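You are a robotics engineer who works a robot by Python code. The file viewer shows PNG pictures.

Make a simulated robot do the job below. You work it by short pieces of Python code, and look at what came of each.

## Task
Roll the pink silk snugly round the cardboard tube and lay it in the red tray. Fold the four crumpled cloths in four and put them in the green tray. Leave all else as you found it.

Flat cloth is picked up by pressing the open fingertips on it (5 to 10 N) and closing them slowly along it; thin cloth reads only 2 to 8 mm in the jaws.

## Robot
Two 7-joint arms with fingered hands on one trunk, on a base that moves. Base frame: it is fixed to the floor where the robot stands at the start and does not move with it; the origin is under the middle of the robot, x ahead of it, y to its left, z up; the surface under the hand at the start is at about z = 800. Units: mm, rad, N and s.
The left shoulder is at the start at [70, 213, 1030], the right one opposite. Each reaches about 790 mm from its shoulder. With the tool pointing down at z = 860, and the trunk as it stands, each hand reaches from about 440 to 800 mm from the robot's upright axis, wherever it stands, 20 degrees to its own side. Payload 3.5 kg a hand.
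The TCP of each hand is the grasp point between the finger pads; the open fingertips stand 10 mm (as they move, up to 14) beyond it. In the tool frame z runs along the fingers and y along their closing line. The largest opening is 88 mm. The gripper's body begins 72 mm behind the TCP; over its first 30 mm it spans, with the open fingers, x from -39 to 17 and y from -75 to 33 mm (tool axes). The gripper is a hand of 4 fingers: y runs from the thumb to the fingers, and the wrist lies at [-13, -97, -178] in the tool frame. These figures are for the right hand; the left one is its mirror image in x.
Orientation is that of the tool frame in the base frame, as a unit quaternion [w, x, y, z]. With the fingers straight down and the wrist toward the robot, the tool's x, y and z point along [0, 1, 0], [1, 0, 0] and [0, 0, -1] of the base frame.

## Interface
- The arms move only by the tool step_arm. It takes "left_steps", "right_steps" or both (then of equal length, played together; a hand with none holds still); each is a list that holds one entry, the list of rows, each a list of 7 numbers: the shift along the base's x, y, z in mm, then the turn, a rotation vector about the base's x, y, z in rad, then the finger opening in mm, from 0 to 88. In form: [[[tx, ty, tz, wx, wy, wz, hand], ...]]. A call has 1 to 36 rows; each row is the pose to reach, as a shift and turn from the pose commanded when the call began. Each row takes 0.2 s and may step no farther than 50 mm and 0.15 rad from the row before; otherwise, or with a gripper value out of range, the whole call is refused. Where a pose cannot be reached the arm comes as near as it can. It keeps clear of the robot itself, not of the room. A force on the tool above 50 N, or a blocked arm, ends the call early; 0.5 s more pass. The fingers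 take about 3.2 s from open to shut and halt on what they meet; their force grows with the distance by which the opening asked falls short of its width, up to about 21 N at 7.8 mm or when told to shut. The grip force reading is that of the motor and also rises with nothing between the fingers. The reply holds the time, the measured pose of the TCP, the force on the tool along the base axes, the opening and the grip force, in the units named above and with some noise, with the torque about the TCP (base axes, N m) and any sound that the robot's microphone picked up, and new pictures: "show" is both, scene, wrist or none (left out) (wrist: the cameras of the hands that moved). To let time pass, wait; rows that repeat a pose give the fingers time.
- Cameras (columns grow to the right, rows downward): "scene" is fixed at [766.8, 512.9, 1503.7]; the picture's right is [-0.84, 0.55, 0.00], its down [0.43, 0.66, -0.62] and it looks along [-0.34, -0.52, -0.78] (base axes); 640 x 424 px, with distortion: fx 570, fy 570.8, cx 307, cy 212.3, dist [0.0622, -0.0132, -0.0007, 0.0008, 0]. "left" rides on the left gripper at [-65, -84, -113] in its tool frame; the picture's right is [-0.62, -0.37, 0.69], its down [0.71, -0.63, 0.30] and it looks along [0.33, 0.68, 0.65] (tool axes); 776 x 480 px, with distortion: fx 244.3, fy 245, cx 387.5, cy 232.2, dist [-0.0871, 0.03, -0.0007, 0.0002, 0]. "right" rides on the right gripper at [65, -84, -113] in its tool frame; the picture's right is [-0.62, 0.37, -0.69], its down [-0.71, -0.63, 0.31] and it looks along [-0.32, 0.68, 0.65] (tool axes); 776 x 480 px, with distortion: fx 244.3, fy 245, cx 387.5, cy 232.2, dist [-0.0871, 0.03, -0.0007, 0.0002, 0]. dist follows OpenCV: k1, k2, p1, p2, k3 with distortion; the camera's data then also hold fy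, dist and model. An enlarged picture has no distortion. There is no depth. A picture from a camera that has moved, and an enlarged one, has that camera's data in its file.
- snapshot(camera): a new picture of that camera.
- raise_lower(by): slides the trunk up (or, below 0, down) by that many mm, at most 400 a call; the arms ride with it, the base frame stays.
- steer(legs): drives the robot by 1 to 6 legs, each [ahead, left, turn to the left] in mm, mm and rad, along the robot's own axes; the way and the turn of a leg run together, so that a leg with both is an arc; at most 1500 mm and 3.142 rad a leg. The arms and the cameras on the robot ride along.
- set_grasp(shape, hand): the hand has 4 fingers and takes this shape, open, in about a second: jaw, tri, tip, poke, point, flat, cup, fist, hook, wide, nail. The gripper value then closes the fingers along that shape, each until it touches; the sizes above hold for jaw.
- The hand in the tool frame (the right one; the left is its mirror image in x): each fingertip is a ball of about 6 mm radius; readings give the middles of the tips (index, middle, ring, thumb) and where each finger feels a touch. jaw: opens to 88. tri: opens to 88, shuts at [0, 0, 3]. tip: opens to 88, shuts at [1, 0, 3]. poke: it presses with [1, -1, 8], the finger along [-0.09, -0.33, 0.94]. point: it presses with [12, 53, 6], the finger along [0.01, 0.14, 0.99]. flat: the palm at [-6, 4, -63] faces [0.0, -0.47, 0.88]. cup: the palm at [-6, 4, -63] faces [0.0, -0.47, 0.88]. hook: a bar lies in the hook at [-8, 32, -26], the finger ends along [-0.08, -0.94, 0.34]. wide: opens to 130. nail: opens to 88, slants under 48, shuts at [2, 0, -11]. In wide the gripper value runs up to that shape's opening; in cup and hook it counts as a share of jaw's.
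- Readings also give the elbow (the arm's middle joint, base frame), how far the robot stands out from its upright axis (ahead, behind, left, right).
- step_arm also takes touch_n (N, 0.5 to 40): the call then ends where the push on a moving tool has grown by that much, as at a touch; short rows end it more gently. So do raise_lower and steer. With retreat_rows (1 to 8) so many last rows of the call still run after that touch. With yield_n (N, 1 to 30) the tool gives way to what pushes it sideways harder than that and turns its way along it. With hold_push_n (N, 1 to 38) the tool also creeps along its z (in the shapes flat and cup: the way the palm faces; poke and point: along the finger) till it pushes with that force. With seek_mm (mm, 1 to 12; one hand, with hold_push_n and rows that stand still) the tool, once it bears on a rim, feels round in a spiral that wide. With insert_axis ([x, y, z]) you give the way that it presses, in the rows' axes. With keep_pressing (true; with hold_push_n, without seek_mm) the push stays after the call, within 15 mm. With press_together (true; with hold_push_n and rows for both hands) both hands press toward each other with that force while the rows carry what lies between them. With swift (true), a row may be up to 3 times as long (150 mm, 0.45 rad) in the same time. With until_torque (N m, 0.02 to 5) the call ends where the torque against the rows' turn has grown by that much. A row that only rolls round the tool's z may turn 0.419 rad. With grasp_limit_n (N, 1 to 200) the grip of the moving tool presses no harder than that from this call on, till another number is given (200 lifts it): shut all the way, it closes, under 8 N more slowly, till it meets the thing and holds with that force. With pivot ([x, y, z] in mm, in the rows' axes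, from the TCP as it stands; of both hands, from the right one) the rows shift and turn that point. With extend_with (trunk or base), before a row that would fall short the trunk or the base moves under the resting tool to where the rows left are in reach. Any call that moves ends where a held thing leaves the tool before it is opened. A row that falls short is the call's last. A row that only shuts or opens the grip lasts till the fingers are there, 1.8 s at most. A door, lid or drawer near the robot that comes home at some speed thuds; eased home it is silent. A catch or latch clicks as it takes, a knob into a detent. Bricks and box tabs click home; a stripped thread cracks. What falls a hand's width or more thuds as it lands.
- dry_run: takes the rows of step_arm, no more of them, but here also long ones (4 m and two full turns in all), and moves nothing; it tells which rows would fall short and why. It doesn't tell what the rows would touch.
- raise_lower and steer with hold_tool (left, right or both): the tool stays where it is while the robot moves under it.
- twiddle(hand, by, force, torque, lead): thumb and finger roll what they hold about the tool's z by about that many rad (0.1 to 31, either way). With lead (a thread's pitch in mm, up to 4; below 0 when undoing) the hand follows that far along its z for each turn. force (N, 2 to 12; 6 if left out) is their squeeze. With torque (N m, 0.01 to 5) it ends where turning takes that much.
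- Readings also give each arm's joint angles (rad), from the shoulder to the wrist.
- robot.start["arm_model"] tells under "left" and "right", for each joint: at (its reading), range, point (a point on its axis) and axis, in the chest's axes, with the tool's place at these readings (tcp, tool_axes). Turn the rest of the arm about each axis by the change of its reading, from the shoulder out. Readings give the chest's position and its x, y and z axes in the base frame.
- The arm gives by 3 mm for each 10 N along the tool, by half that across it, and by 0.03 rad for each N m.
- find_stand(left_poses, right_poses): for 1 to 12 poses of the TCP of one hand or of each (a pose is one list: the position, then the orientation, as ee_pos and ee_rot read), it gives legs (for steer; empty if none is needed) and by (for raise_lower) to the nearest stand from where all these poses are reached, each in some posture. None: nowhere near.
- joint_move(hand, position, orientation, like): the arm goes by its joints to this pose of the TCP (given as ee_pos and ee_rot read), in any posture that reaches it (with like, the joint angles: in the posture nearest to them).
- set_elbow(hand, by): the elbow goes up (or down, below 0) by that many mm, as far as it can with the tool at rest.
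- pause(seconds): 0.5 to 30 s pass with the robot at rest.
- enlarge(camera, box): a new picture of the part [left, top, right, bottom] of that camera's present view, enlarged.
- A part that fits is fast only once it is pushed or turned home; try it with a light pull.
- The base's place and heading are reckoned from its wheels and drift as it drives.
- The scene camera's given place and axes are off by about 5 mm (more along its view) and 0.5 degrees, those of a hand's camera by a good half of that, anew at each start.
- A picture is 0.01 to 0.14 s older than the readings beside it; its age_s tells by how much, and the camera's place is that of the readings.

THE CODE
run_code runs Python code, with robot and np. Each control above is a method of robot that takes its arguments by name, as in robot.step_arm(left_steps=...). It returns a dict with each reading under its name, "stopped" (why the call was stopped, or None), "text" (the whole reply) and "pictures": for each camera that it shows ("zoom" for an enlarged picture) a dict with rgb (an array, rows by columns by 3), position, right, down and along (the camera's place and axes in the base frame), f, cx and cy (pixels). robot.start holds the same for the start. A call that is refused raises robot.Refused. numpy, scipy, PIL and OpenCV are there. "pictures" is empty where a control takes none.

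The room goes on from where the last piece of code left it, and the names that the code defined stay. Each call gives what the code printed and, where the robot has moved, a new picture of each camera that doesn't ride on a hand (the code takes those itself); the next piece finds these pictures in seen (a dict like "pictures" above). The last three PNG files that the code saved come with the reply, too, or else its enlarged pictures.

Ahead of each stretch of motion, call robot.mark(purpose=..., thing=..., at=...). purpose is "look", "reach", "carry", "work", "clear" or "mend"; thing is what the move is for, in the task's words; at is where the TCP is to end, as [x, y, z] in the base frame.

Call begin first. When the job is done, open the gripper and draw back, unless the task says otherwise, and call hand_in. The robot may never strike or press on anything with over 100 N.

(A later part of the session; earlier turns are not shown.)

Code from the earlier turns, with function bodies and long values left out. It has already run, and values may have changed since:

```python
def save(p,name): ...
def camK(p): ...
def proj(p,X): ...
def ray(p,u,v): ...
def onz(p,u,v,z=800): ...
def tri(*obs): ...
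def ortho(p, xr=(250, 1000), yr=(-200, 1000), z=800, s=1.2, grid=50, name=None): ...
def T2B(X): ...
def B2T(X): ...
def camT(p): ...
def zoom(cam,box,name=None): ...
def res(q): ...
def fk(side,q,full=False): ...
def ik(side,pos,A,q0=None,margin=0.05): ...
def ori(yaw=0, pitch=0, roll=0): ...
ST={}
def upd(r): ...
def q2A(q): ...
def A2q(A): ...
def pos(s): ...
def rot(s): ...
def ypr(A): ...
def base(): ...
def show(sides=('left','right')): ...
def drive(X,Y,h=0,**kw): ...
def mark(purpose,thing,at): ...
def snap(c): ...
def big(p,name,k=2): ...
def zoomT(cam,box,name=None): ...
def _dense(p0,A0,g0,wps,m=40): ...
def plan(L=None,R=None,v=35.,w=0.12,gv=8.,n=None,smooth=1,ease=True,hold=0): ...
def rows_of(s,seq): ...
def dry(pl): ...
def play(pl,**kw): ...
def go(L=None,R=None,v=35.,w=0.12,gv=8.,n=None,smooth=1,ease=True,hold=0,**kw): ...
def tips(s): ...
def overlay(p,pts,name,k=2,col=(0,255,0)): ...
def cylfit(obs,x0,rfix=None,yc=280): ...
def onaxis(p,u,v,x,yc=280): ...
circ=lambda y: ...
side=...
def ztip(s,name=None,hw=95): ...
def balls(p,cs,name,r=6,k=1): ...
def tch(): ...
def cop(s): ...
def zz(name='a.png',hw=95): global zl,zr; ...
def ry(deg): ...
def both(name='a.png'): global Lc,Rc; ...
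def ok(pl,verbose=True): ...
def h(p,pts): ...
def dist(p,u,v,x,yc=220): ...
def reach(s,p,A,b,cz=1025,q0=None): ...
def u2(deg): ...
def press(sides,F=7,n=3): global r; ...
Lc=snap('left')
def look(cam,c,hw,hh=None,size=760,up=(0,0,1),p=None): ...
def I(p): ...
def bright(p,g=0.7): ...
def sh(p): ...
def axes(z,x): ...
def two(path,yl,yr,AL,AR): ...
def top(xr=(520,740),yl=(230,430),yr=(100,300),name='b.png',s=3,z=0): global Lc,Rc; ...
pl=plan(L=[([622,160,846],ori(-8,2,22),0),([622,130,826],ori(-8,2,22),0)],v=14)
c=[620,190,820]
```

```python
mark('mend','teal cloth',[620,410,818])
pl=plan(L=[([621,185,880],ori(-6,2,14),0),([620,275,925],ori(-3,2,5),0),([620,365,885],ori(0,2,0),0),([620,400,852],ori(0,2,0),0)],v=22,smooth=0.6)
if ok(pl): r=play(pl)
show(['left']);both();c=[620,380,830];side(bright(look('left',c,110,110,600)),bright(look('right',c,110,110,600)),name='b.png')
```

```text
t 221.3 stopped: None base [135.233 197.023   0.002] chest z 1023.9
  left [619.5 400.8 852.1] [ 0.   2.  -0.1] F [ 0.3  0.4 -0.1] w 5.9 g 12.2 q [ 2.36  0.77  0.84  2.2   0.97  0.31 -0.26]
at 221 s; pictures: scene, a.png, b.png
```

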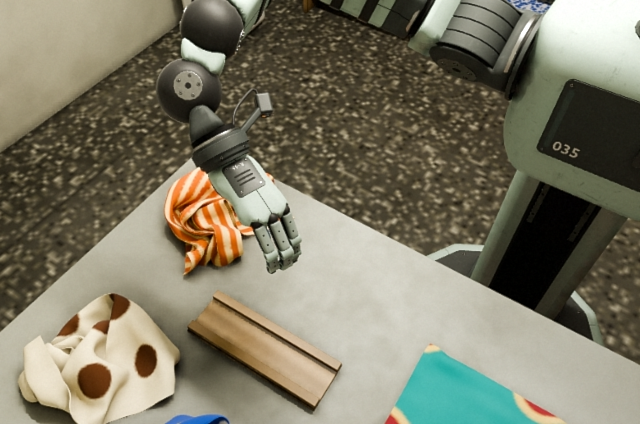

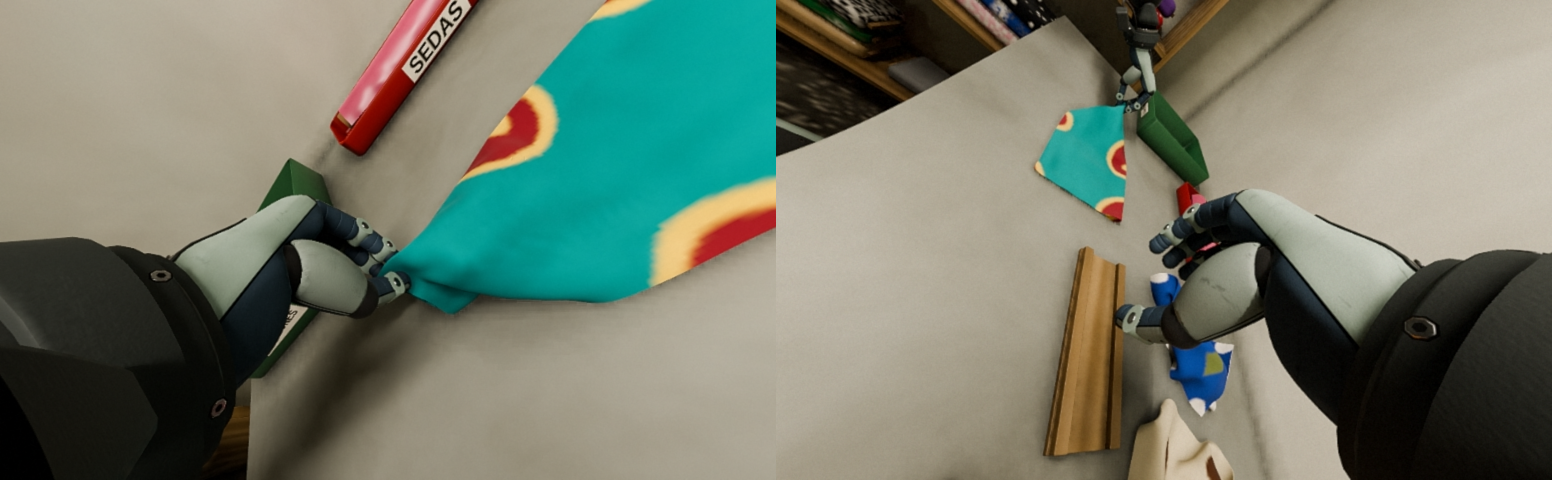

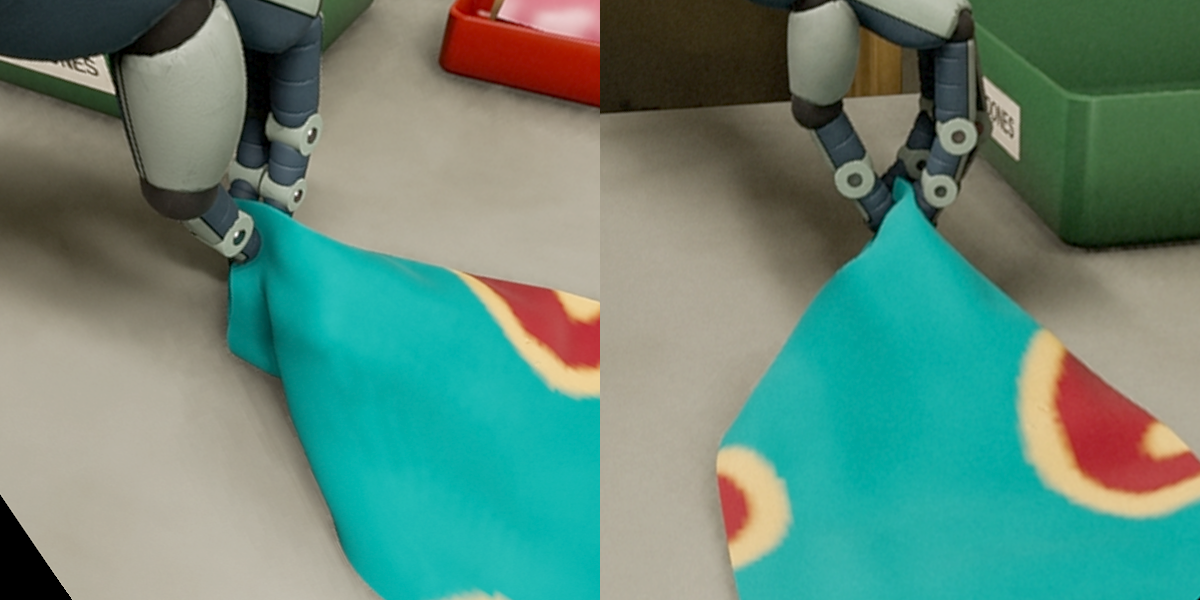

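```python
r=go(L=[([620,385,895],None,0),([620,360,900],None,0),([620,335,868],ori(0,2,-6),0)],v=16,smooth=0.6);show(['left'])
c=[620,350,830];side(bright(look('left',c,110,110,600)),bright(look('right',c,110,110,600)),name='b.png')
```

```text
t 223.3 stopped: None base [135.233 197.023   0.002] chest z 1024.4
  left [620.6 334.3 868.3] [ 0.4  2.  -6.1] F [0.1 0.4 0. ] w 5.9 g 12.3 q [ 2.33  0.63  0.94  2.19  0.96  0.27 -0.06]
at 223 s; pictures: scene, b.png
```

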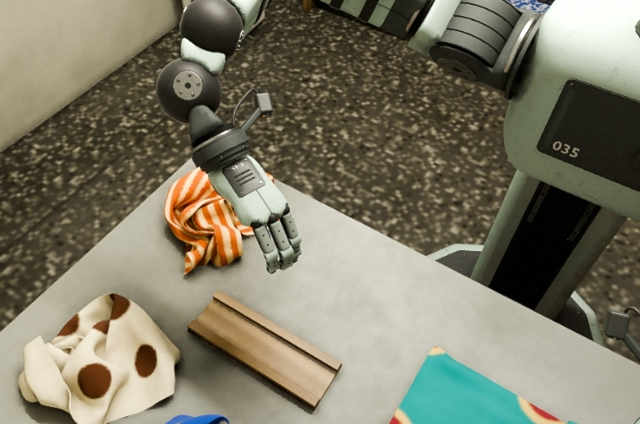

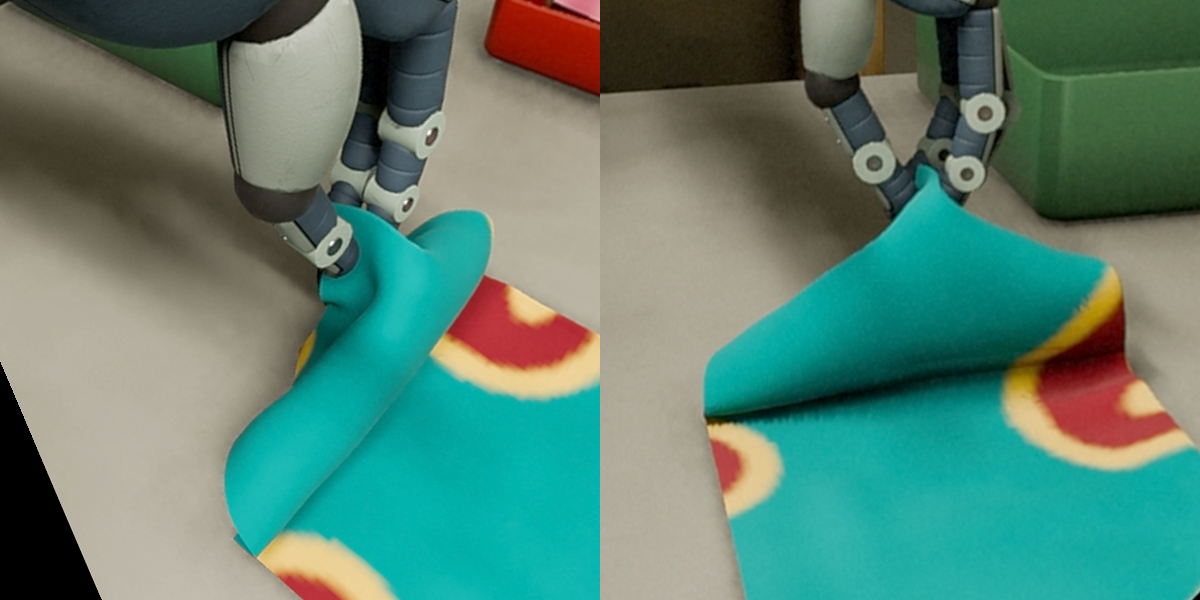

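```python
r=go(L=[([620,332,845],ori(0,2,-4),0),([620,345,822],ori(0,2,0),0)],v=12,smooth=0.6)
c=[620,350,815];i1=bright(look('left',c,110,110,520));i2=bright(look('right',c,110,110,520))
r=go(L=[([620,412,816],ori(0,2,0),0)],v=14);show(['left'])
c=[620,380,815];side(i1,i2,bright(look('left',c,110,110,520)),name='b.png')
```

```text
t 226.5 stopped: None base [135.233 197.023   0.002] chest z 1024.5
  left [619.8 411.  816. ] [0.1 2.1 0.2] F [0.1 0.3 0.5] w 5.9 g 11.7 q [ 2.27  0.8   0.78  2.2   0.89  0.42 -0.32]
at 227 s; pictures: scene, b.png
```

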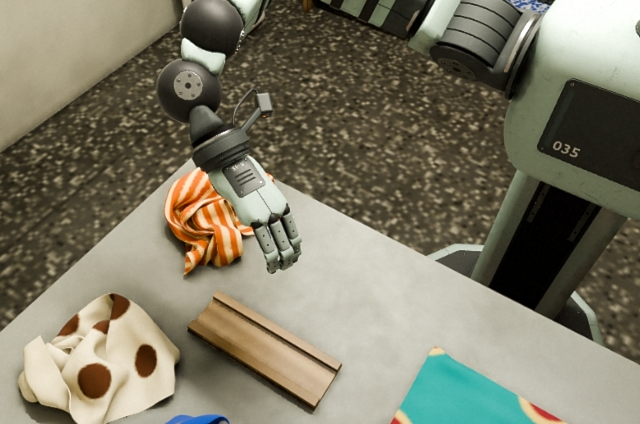

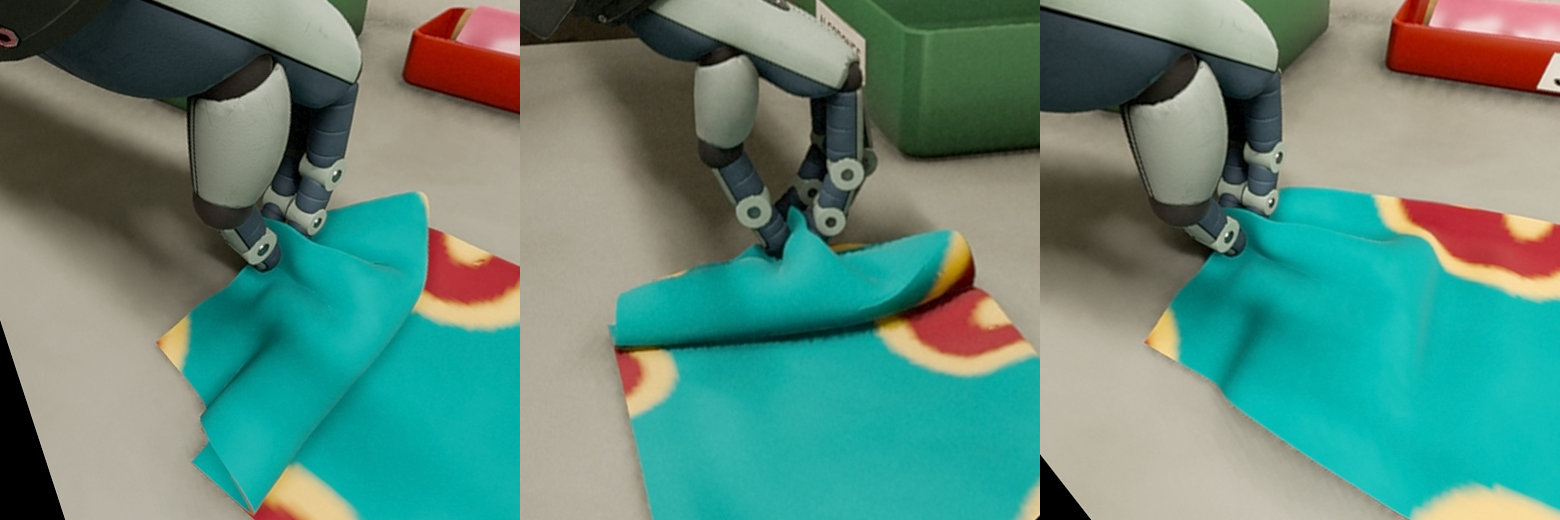

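```python
r=go(L=[([620,411,812],ori(0,0.5),0)],v=5)
r=go(L=[(None,None,40)],gv=5,ease=False,hold_push_n=4);show(['left'])
mark('reach','teal cloth',[620,275,812])
pl=plan(L=[([620,411,850],None,44),([610,380,905],ori(-60,3),55)],v=22,w=0.14)
if ok(pl): r=play(pl)
top(xr=(510,740),yl=(110,440),yr=(90,440),s=2.3);c=[620,390,810];side(bright(look('left',c,100,100,700)),bright(look('right',c,100,100,700)),name='a.png')
```

```text
t 230.0 stopped: None base [135.233 197.023   0.002] chest z 1024.5
  left [620.7 411.8 811.2] [-0.4  0.5  0.1] F [0.5 1.1 3.7] w 42.7 g 5.3 q [ 2.26  0.79  0.78  2.17  0.88  0.38 -0.35]
at 233 s; pictures: scene, b.png, a.png
```

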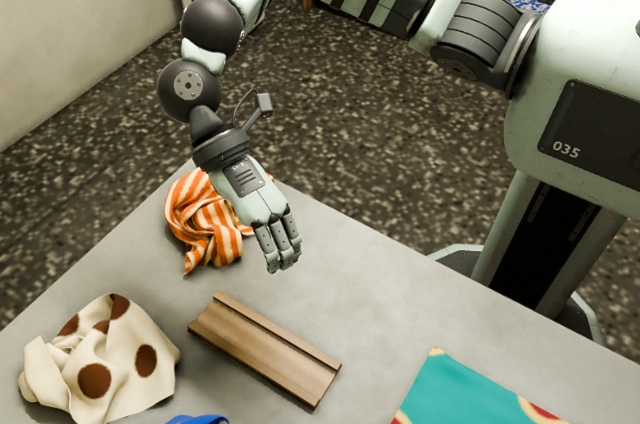

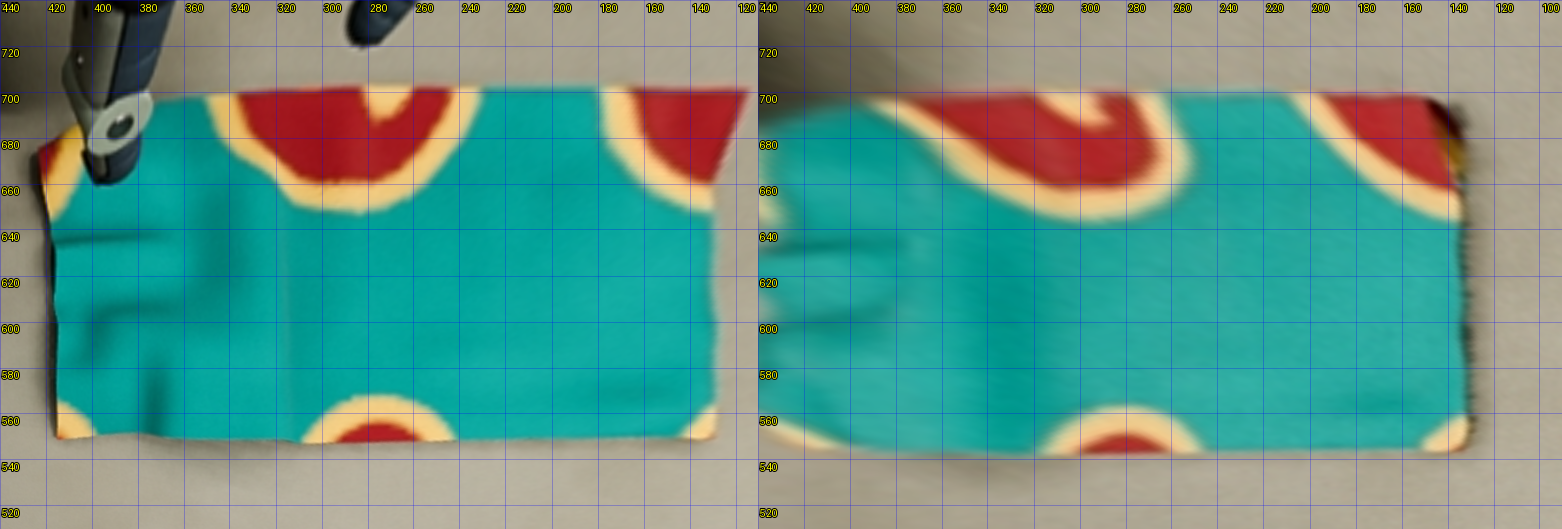

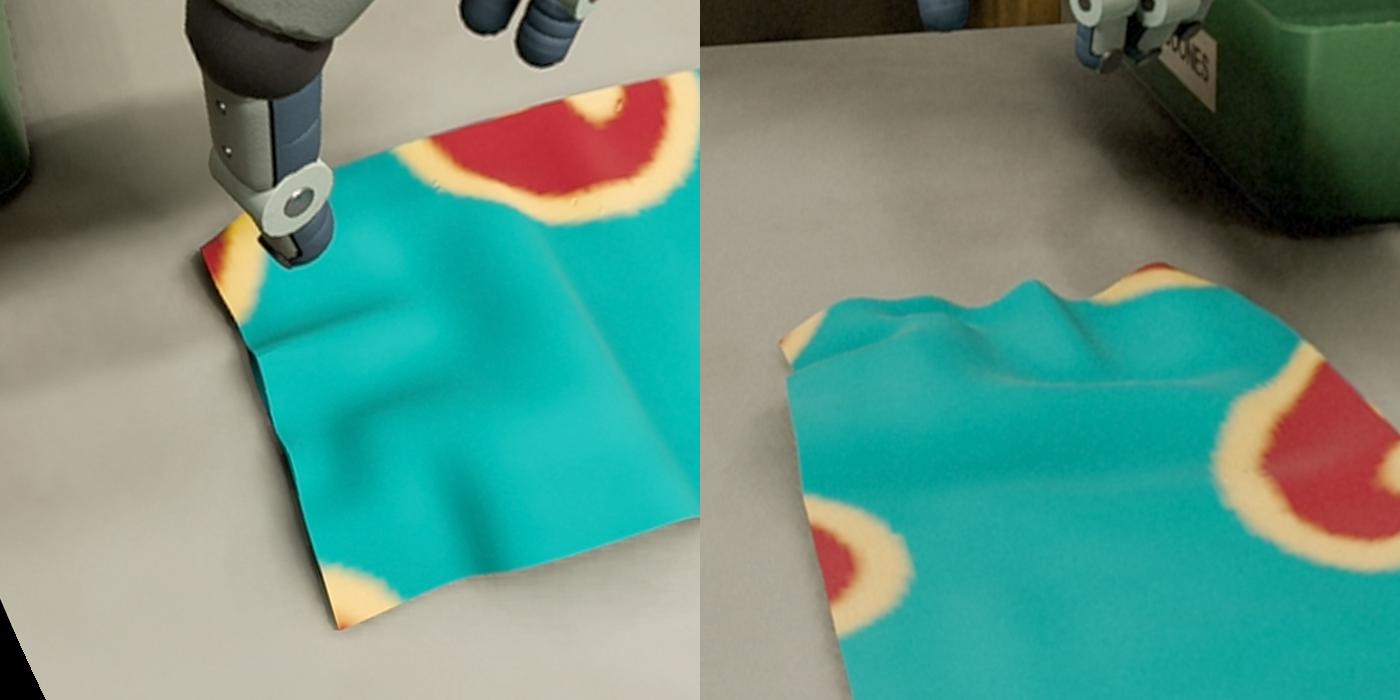

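```python
pl=plan(L=[([622,275,850],ori(-90,0.4),46)],v=25,w=0.14)
if ok(pl): r=play(pl)
show(['left']);Lc=snap('left');ortho(Lc,xr=(510,740),yr=(100,440),z=804,s=3,grid=20,name='a.png')
```

```text
t 235.5 stopped: None base [135.233 197.023   0.002] chest z 1023.6
  left [622.8 274.1 849.6] [-90.    0.7  -0. ] F [ 0.   0.5 -0.1] w 45.4 g 0.1 q [ 2.13  0.57  0.89  1.69  0.44 -0.64 -1.72]
at 235 s; pictures: scene, a.png
```

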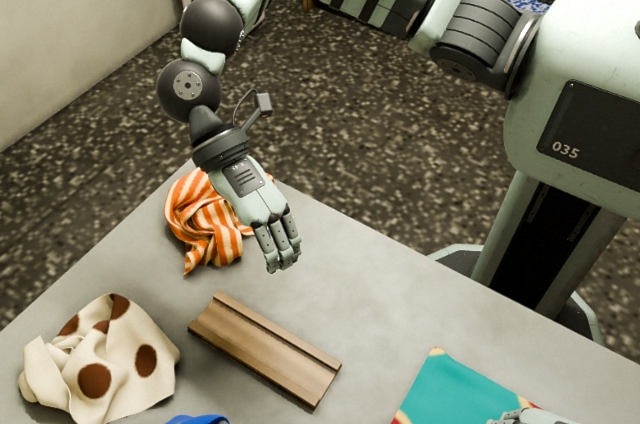

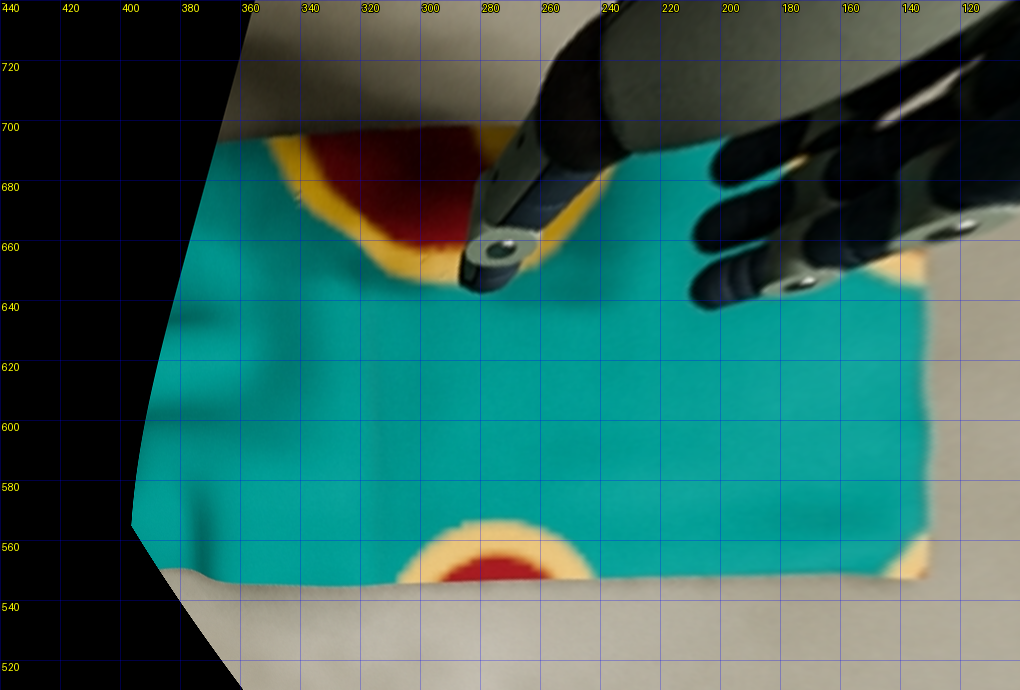

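```python
def pinch(s,yaw,g1=20,F=8,lim=10,lim2=12,p0=0.4):
    global r
    K='L' if s=='left' else 'R'
    r=go(**{K:[(None,ori(yaw,p0+0.8),g1)]},gv=4,ease=False,hold_push_n=F,grasp_limit_n=lim)
    r=go(**{K:[(None,ori(yaw,p0+2.2),0)]},gv=5,ease=False,hold=1,hold_push_n=5,grasp_limit_n=lim2);show([s]);print(ST[s+'_fingertips'])
r=go(L=[([620,275,815],ori(-90,0.3),46)],v=14)
press(['left'],F=8)
```

```text
left [620.4 274.7 811.1] [-90.2   0.2   0.3] F [-1.   1.1  8.9] cop [ 0.1 17.8]
at 238 s; pictures: scene
```

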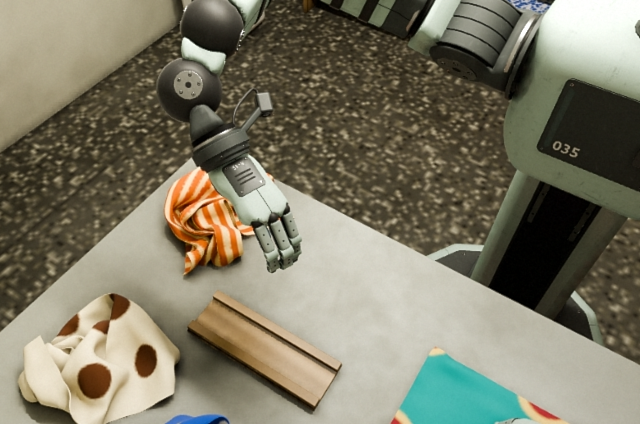

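```python
show()
```

```text
t 237.6 stopped: None base [135.233 197.023   0.002] chest z 1023.8
  left [620.4 274.7 811.1] [-90.2   0.2   0.3] F [-1.   1.1  8.9] w 45.4 g 0.0 q [ 2.06  0.56  0.85  1.7   0.39 -0.57 -1.75]
  right [609.1 -69.6 951.1] [70.  15.1  0.2] F [ 0.2  0.  -0.2] w 38.5 g 0.1 q [ 2.55  1.16  0.71  1.73  0.64 -0.84 -1.8 ]
at 238 s; pictures: none, as the robot has not moved
```

```python
mark('reach','teal cloth',[620,275,811])
pinch('left',-90,p0=0.6)
print(tch())
both('a.png')
```

```text
t 241.0 stopped: None base [135.233 197.023   0.002] chest z 1023.7
  left [619.9 274.4 809.8] [-90.    2.6  -0.4] F [-0.2  0.6  6.7] w 9.7 g 12.1 q [ 2.04  0.58  0.86  1.7   0.36 -0.58 -1.75]
[[-4.7, 8.1, 2.0], [8.9, 9.3, 1.4], [22.9, 5.6, 0.3], [1.3, -4.3, -0.2]]
   left tips [[-4.7, 8.1, 2.0], [8.9, 9.3, 1.4], [22.9, 5.6, 0.3], [1.3, -4.3, -0.2]] [] M [-0.138 -0.059  0.018] cop [-8.5 21. ]
   right tips [[4.4, 26.4, 2.5], [-10.4, 25.9, 4.0], [-24.5, 26.5, 0.4], [-0.2, -26.3, 2.9]] [] M [-0.04   0.008  0.002] cop None
None
at 241 s; pictures: scene, a.png
```

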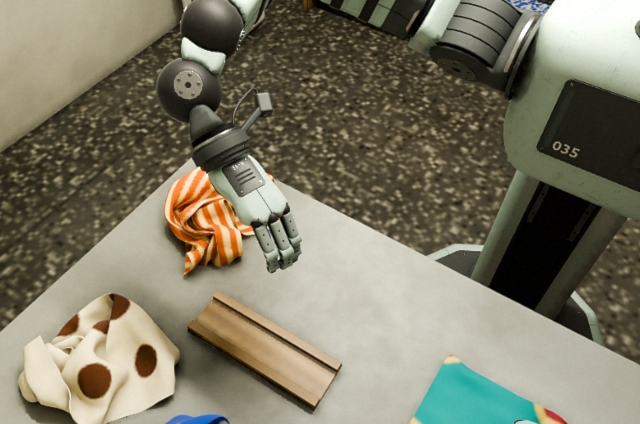

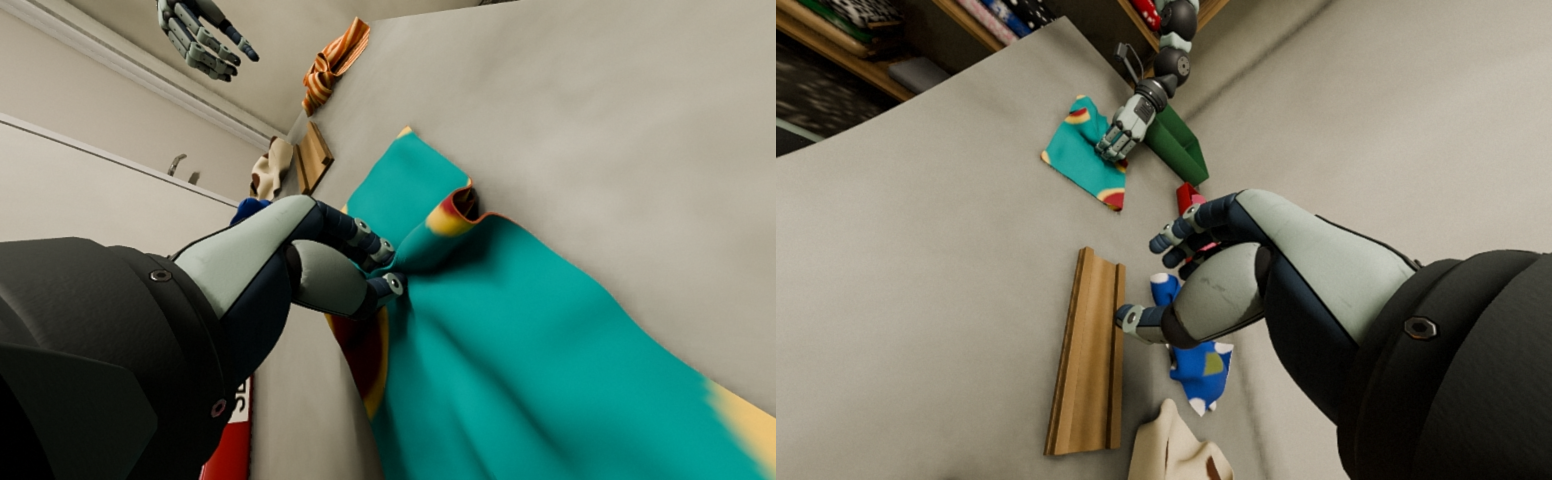

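```python
import time
mark('work','teal cloth',[620,275,985])
r=go(L=[([620,275,830],None,0),([620,275,880],None,0)],v=18);show(['left'])
Lc=snap('left')
side(bright(Lc) if False else I(Lc),I(look('right',[620,275,850],150,110)),name='a.png')
```

```text
t 242.6 stopped: None base [135.325 196.983   0.002] chest z 1023.5
  left [620.2 276.  877.8] [-89.9   2.3  -0.6] F [0.1 0.4 0. ] w 8.5 g 12.0 q [ 2.19  0.59  0.89  1.7   0.42 -0.7  -1.68]
at 243 s; pictures: scene, a.png
```

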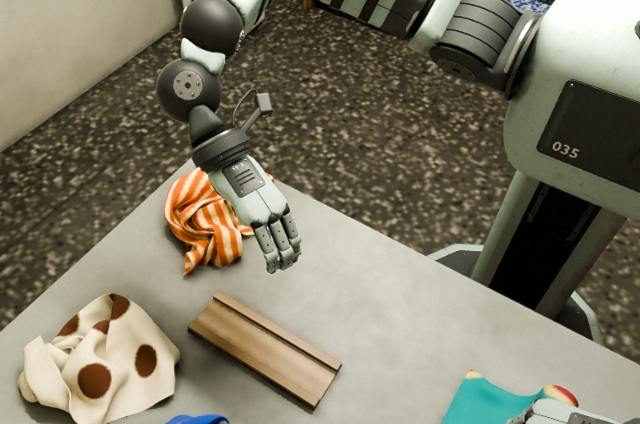

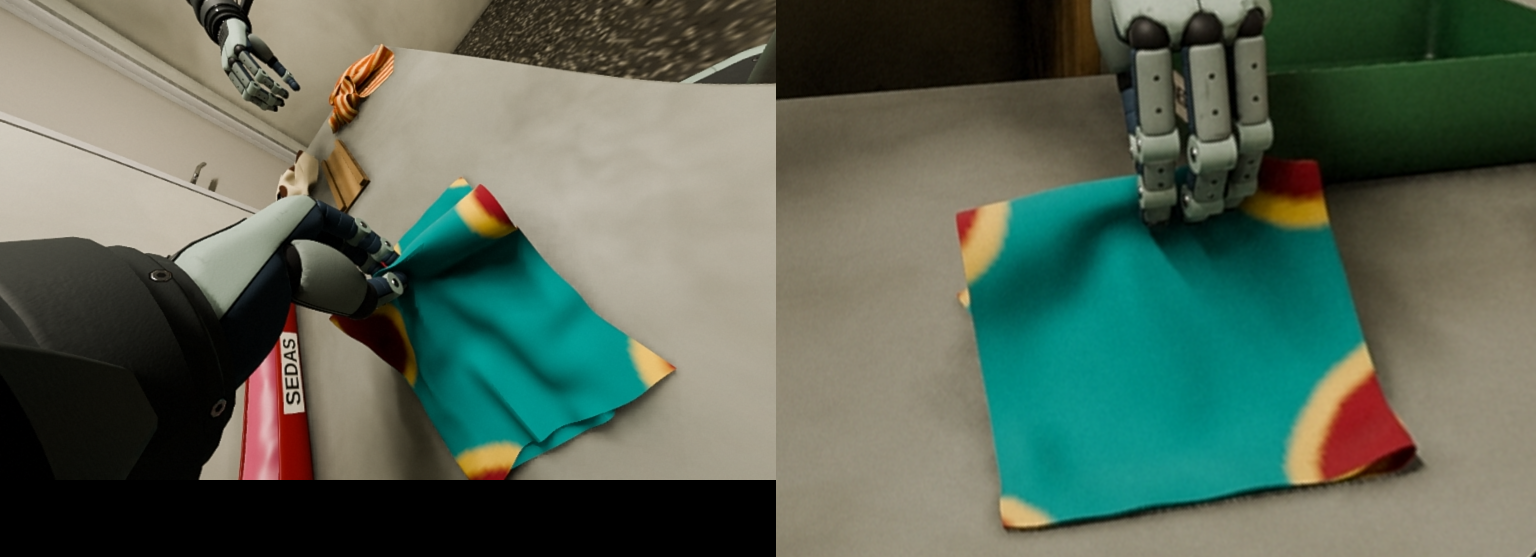

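```python
mark('carry','teal cloth',[660,320,1050])
pl=plan(L=[([620,275,965],ori(-88,2.5),0),([635,290,1020],ori(-55,5),0),([660,320,1050],ori(-15,10),0)],v=28,w=0.11)
print(ok(pl))
r=play(pl);show(['left'])
Lc=snap('left')
side(I(Lc),I(look('right',[660,320,970],150,110)),name='a.png')
```

```text
True
t 247.1 stopped: None base [135.233 197.023   0.002] chest z 1023.2
  left [ 659.6  319.9 1049.3] [-15.   10.2   0.2] F [ 0.6  0.3 -0.2] w 8.5 g 12.3 q [ 2.62  0.6   1.04  1.87  0.96 -0.14 -0.5 ]
at 248 s; pictures: scene, a.png
```

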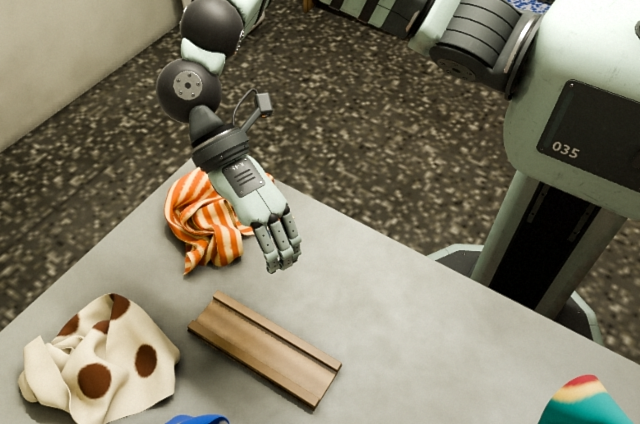

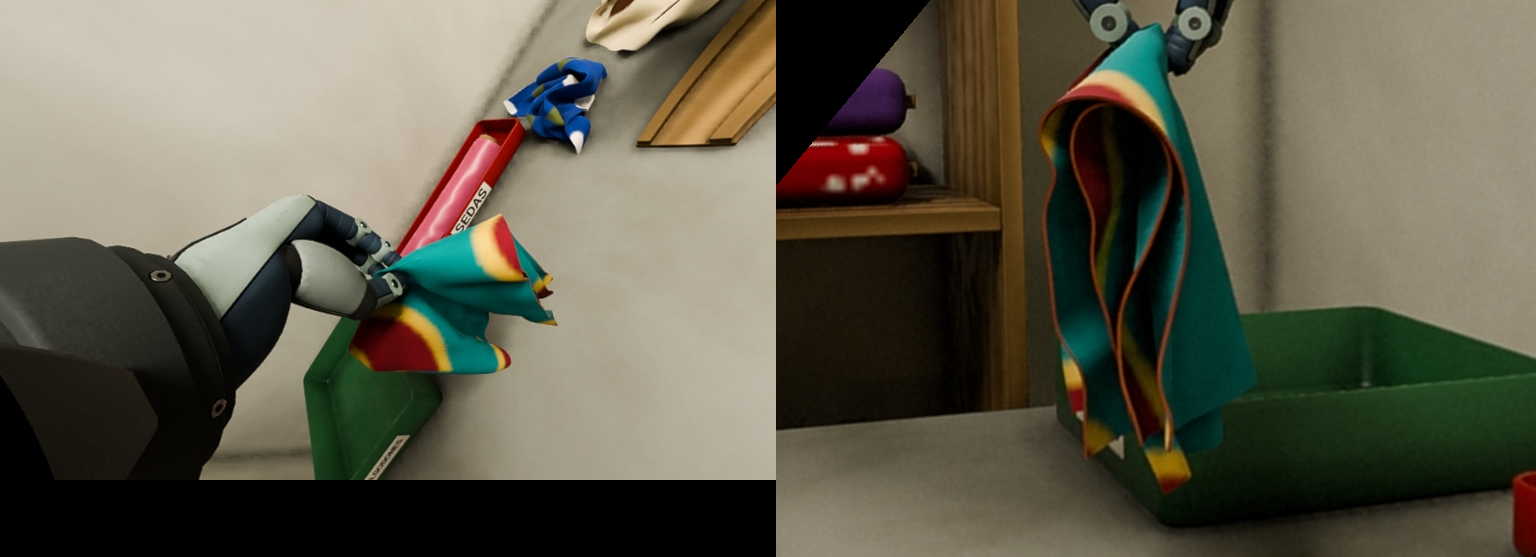

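```python
mark('carry','teal cloth',[740,403,1050])
r=drive(215,280,0);show()
Lc=snap('left')
o=ortho(Lc,xr=(660,1010),yr=(440,790),z=865,s=2,grid=50)
side(I(Lc),o,name='a.png')
```

```text
t 249.8 stopped: None base [215.384 276.308   0.007] chest z 1023.3
  left [ 739.5  401.4 1049. ] [-15.   10.2   0.2] F [ 0.6  0.4 -0.3] w 8.3 g 12.3 q [ 2.62  0.59  1.04  1.87  0.96 -0.14 -0.5 ]
  right [690.   12.7 951. ] [70.  15.1  0.2] F [ 0.1  0.1 -0.1] w 38.5 g 0.1 q [ 2.56  1.16  0.71  1.73  0.64 -0.84 -1.8 ]
at 251 s; pictures: scene, a.png
```

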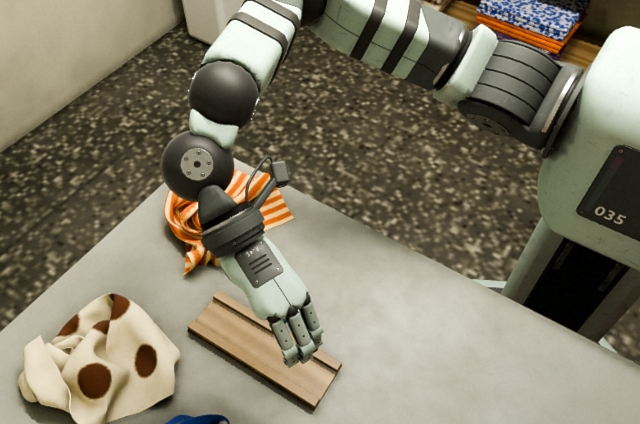

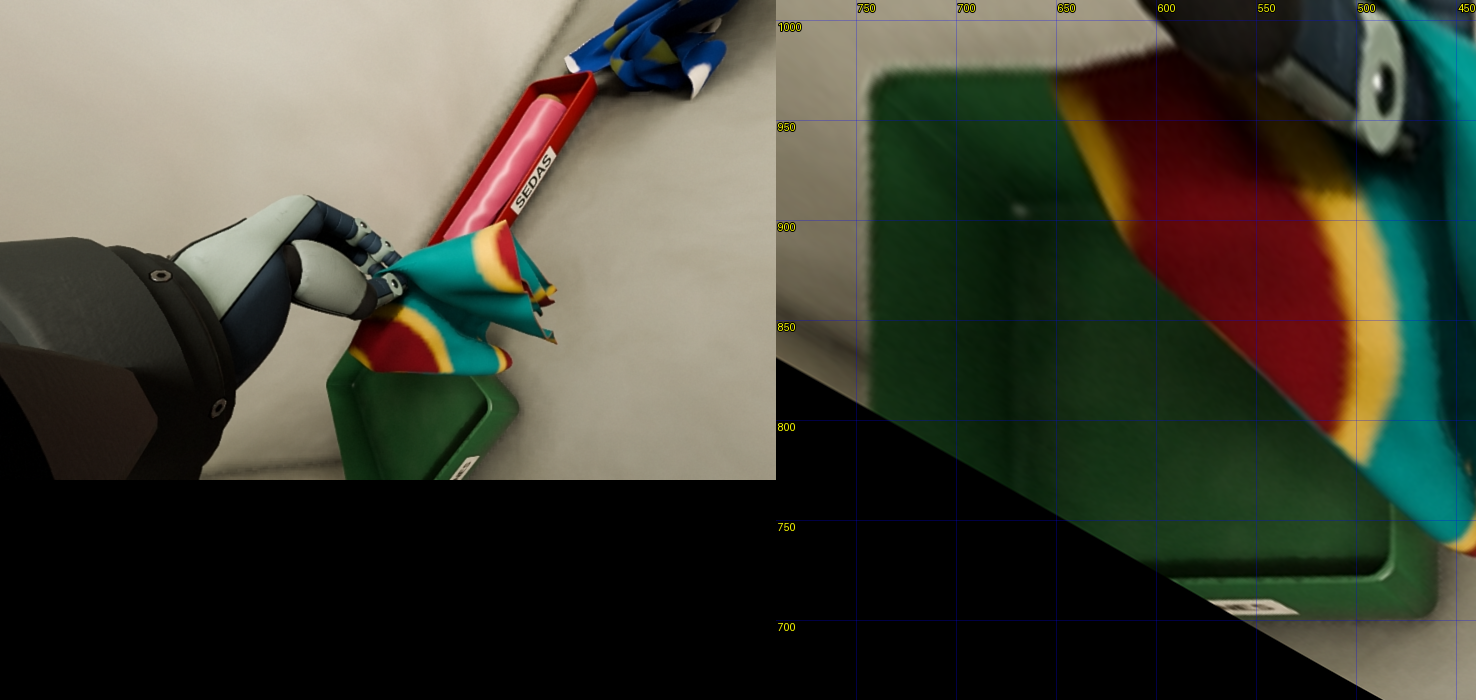

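```python
print(Lc['position'])
def reproj(p,X,Y,z0,z1):
    o=p['position'];P=np.array([X,Y,z0]);return o+(P-o)*(o[2]-z1)/(o[2]-z0)
print('outer bottom near-right',reproj(Lc,700,460,865,801),'inner floor far-left',reproj(Lc,908,672,865,804))
for z in(855,860,865,870,875): print(z,reproj(Lc,720,481,865,z).round(0),reproj(Lc,976,745,865,z).round(0))
Rv=look('right',[840,600,880],220,150,size=900)
Lv=look('left',[840,600,850],220,150,size=900)
side(I(Lv),I(Rv),name='a.png')
```

```text
[ 624.80928527  364.54730425 1145.6       ]
outer bottom near-right [717.14969972 481.77110666 801.        ] inner floor far-left [969.56319885 738.83754255 804.        ]
855 [723. 485. 855.] [989. 759. 855.]
860 [722. 483. 860.] [982. 752. 860.]
865 [720. 481. 865.] [976. 745. 865.]
870 [718. 479. 870.] [970. 738. 870.]
875 [717. 477. 875.] [963. 731. 875.]
at 253 s; pictures: a.png
```

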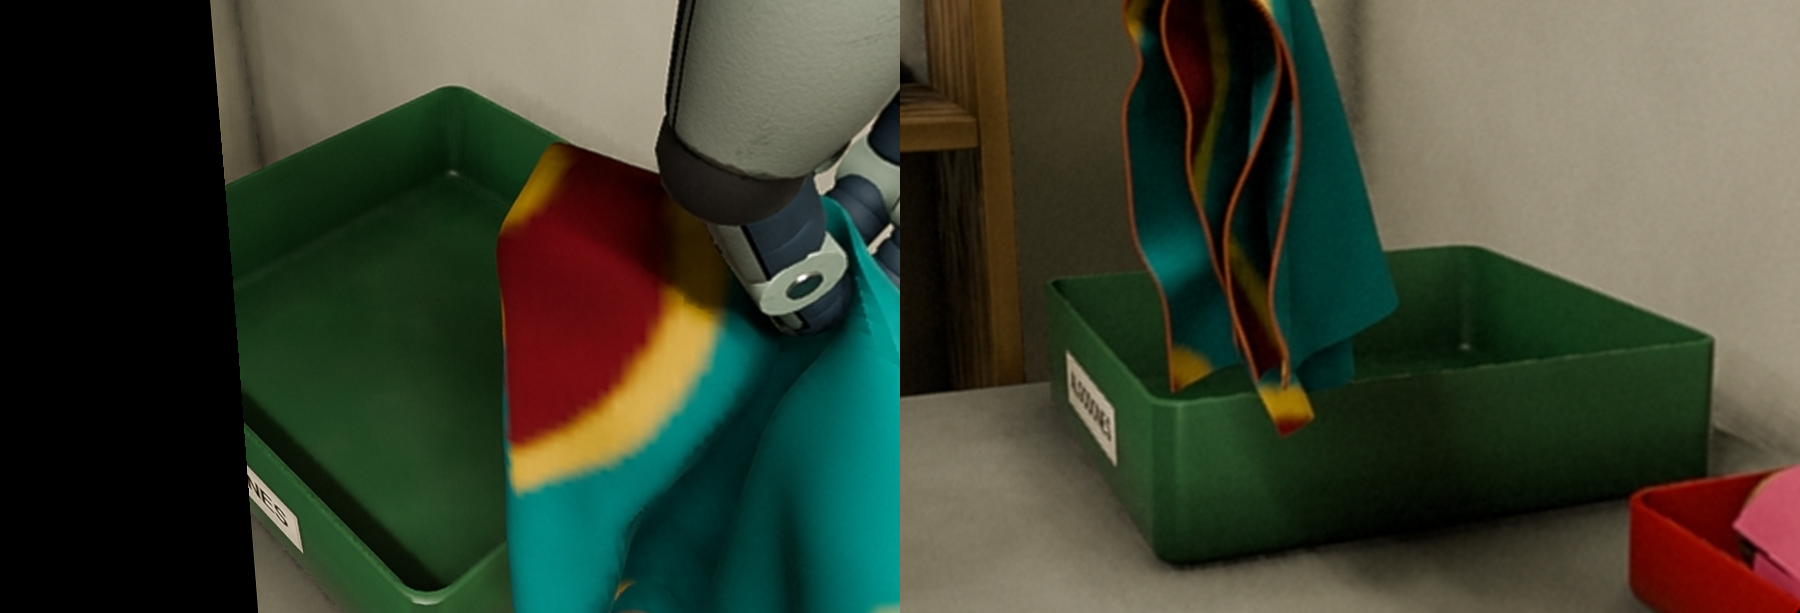

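```python
print('near-right rim',tri((Lv,425,603),(Rv,1168-900,402)))
print('far-left rim',tri((Lv,453,87),(Rv,1470-900,246)))
print('far-left floor',tri((Lv,452,175),(Rv,1466-900,347)))
for z in (865,870): print(z,onz(Rv,1712-900,337,z),onz(Rv,1050-900,281,z))
o=Rv['position']
def ray(p,u,v):
    d=p['along']*p['f']+p['right']*(u-p['cx'])+p['down']*(v-p['cy']);return d/np.linalg.norm(d)
d=ray(Rv,1283-900,436)
for Y in (340,350,360,380): print(o+d*(Y-o[1])/d[1])
for X in (850,900,920):
  for z in(1050,960):
    print(X,z,[reach('left',[X,612,z],ori(0,p),base()) for p in (0,10,20)])
```

```text
near-right rim (array([719.2, 479.1, 876.3]), [0.7, 0.7])
far-left rim (array([956.4, 720.2, 879.9]), [4.2, 4.2])
far-left floor (array([952.6, 716.4, 819.9]), [4.5, 4.5])
865 [1005.89841333  537.05863742  865.        ] [724.06306571 787.89634902 865.        ]
870 [993.95507235 519.56635265 870.        ] [720.26054933 763.15860753 870.        ]
[722.31983298 340.         903.41905304]
[725.49956786 350.         900.12228564]
[728.67930274 360.         896.82551823]
[735.0387725  380.         890.23198342]
850 1050 [(0.0, array([ 2.47,  0.43,  0.45,  1.01,  0.73, -0.69, -0.82])), (0.0, array([ 2.53,  0.62,  0.61,  1.26,  0.75, -0.35, -0.83])), (0.0, array([ 2.57,  0.78,  0.67,  1.48,  0.68, -0.08, -0.84]))]
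850 960 [(0.0, array([ 2.37,  0.59,  0.58,  1.23,  0.72, -0.4 , -0.82])), (0.0, array([ 2.42,  0.74,  0.63,  1.45,  0.66, -0.12, -0.82])), (0.0, array([ 2.43,  0.88,  0.65,  1.62,  0.55,  0.12, -0.85]))]
900 1050 [(0.0, array([ 2.24,  0.27,  0.23,  0.59,  0.42, -0.97, -0.61])), (0.0, array([ 2.37,  0.46,  0.54,  0.93,  0.62, -0.52, -0.81])), (0.0, array([ 2.42,  0.63,  0.66,  1.2 ,  0.58, -0.2 , -0.84]))]
900 960 [(0.0, array([ 2.2 ,  0.41,  0.48,  0.86,  0.59, -0.61, -0.78])), (0.0, array([ 2.27,  0.59,  0.63,  1.15,  0.58, -0.26, -0.82])), (0.0, array([ 2.3 ,  0.73,  0.66,  1.36,  0.47,  0.01, -0.84]))]
920 1050 [(0.9, array([ 2.03,  0.24,  0.05,  0.2 ,  0.01, -1.19, -0.25])), (0.0, array([ 2.29,  0.38,  0.47,  0.76,  0.54, -0.63, -0.76])), (0.0, array([ 2.36,  0.57,  0.65,  1.07,  0.55, -0.26, -0.83]))]
920 960 [(0.0, array([ 2.11,  0.33,  0.38,  0.67,  0.48, -0.74, -0.7 ])), (0.0, array([ 2.2 ,  0.52,  0.61,  1.  ,  0.54, -0.34, -0.81])), (0.0, array([ 2.24,  0.67,  0.66,  1.24,  0.44, -0.05, -0.84]))]
at 253 s; pictures: none, as the robot has not moved
```

```python
mark('carry','teal cloth',[905,606,835])
pl=plan(L=[([700,510,1048],ori(-6,10),0),([680,590,1020],ori(0,10),0),([705,606,985],ori(0,10),0),([775,606,950],ori(0,8),0),([850,606,905],ori(0,4),0),([885,606,868],ori(0,1),0)],v=30,w=0.1)
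print(ok(pl))
for p in ([885,606,868],[910,606,822]):
    e,q=reach('left',p,ori(0,0),base());print(e,q)
```

```text
True
0.0 [ 2.11  0.55  0.6   1.11  0.57 -0.3  -0.79]
0.0 [ 1.94  0.48  0.6   0.92  0.48 -0.34 -0.78]
at 253 s; pictures: scene
```

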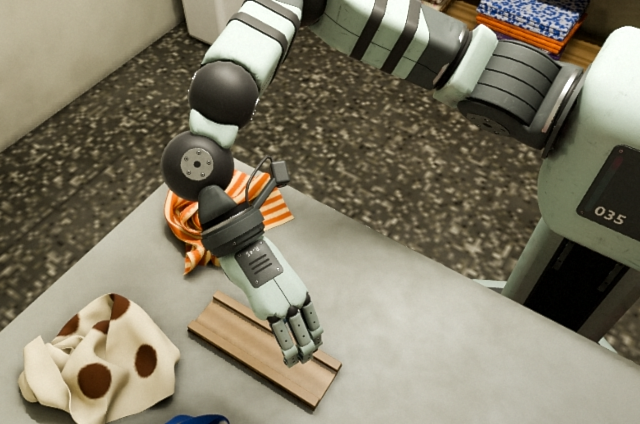

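```python
print([k for k in ST if 'elbow' in k], B2T(ST['left_elbow']) if 'left_elbow' in ST else None)
r=play(pl);show(['left']);print(B2T(ST['left_elbow']) if 'left_elbow' in ST else None)
Lc=snap('left')
side(I(Lc),ortho(Lc,xr=(700,990),yr=(460,750),z=806,s=2,grid=50),name='a.png')
```

```text
['left_elbow', 'right_elbow'] [ 424.97922105  635.46366668 1240.1       ]
t 257.1 stopped: None base [215.384 276.308   0.007] chest z 1023.1
  left [886.2 606.3 868. ] [-0.2  1.1  0. ] F [ 0.4  0.5 -0.2] w 8.3 g 12.0 q [ 2.08  0.62  0.78  1.14  0.7  -0.2  -0.91]
[ 513.57211915  646.85306557 1127.9       ]
at 257 s; pictures: scene, a.png
```

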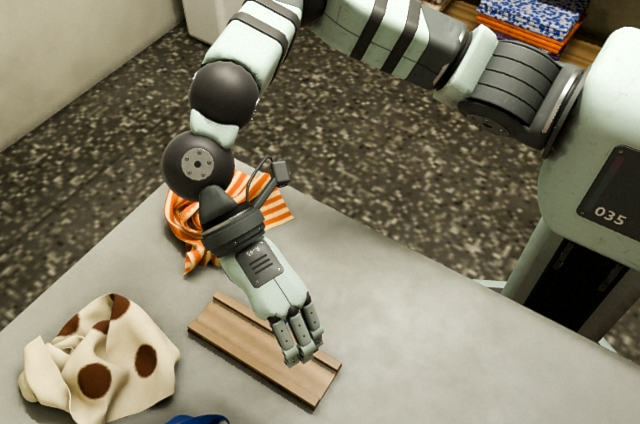

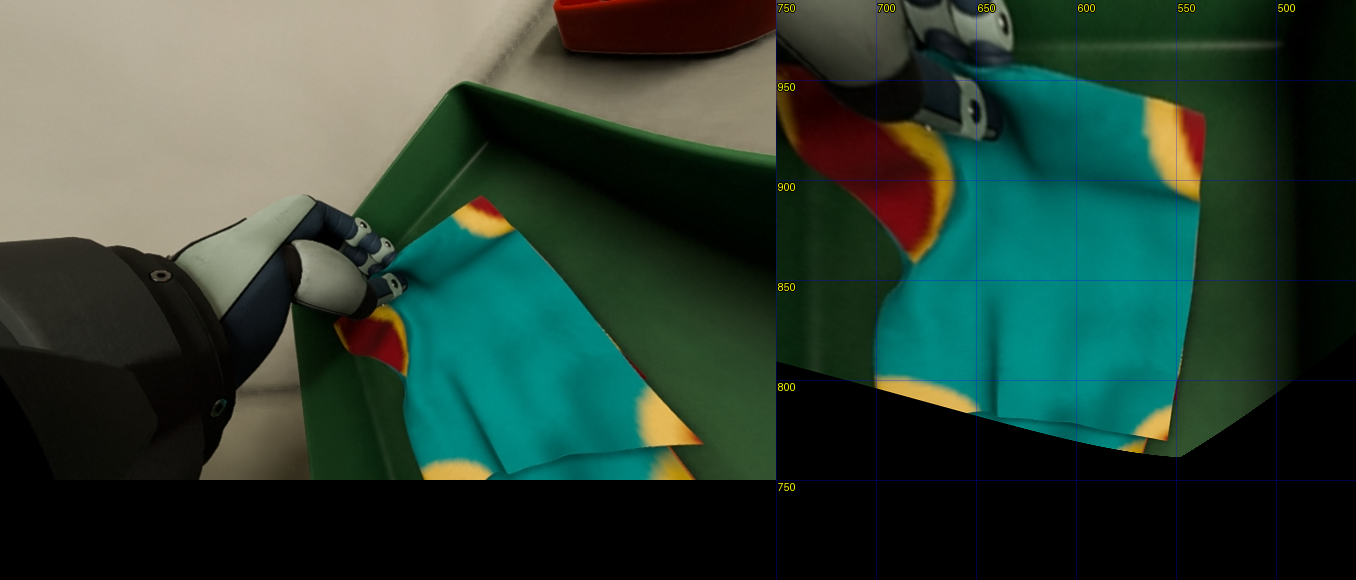

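```python
r=go(L=[([900,606,845],ori(0,0),0),([908,606,824],ori(0,-2),0)],v=15,touch_n=4);show(['left'])
Lc=snap('left')
side(I(Lc),ortho(Lc,xr=(700,990),yr=(460,750),z=808,s=2,grid=50),name='a.png')
```

```text
t 259.6 stopped: None base [215.384 276.308   0.007] chest z 1023.1
  left [907.7 606.  823.9] [ 0.3 -1.8 -0.2] F [0.1 0.5 0. ] w 8.3 g 12.0 q [ 1.92  0.5   0.76  0.89  0.64 -0.32 -0.91]
at 260 s; pictures: scene, a.png
```

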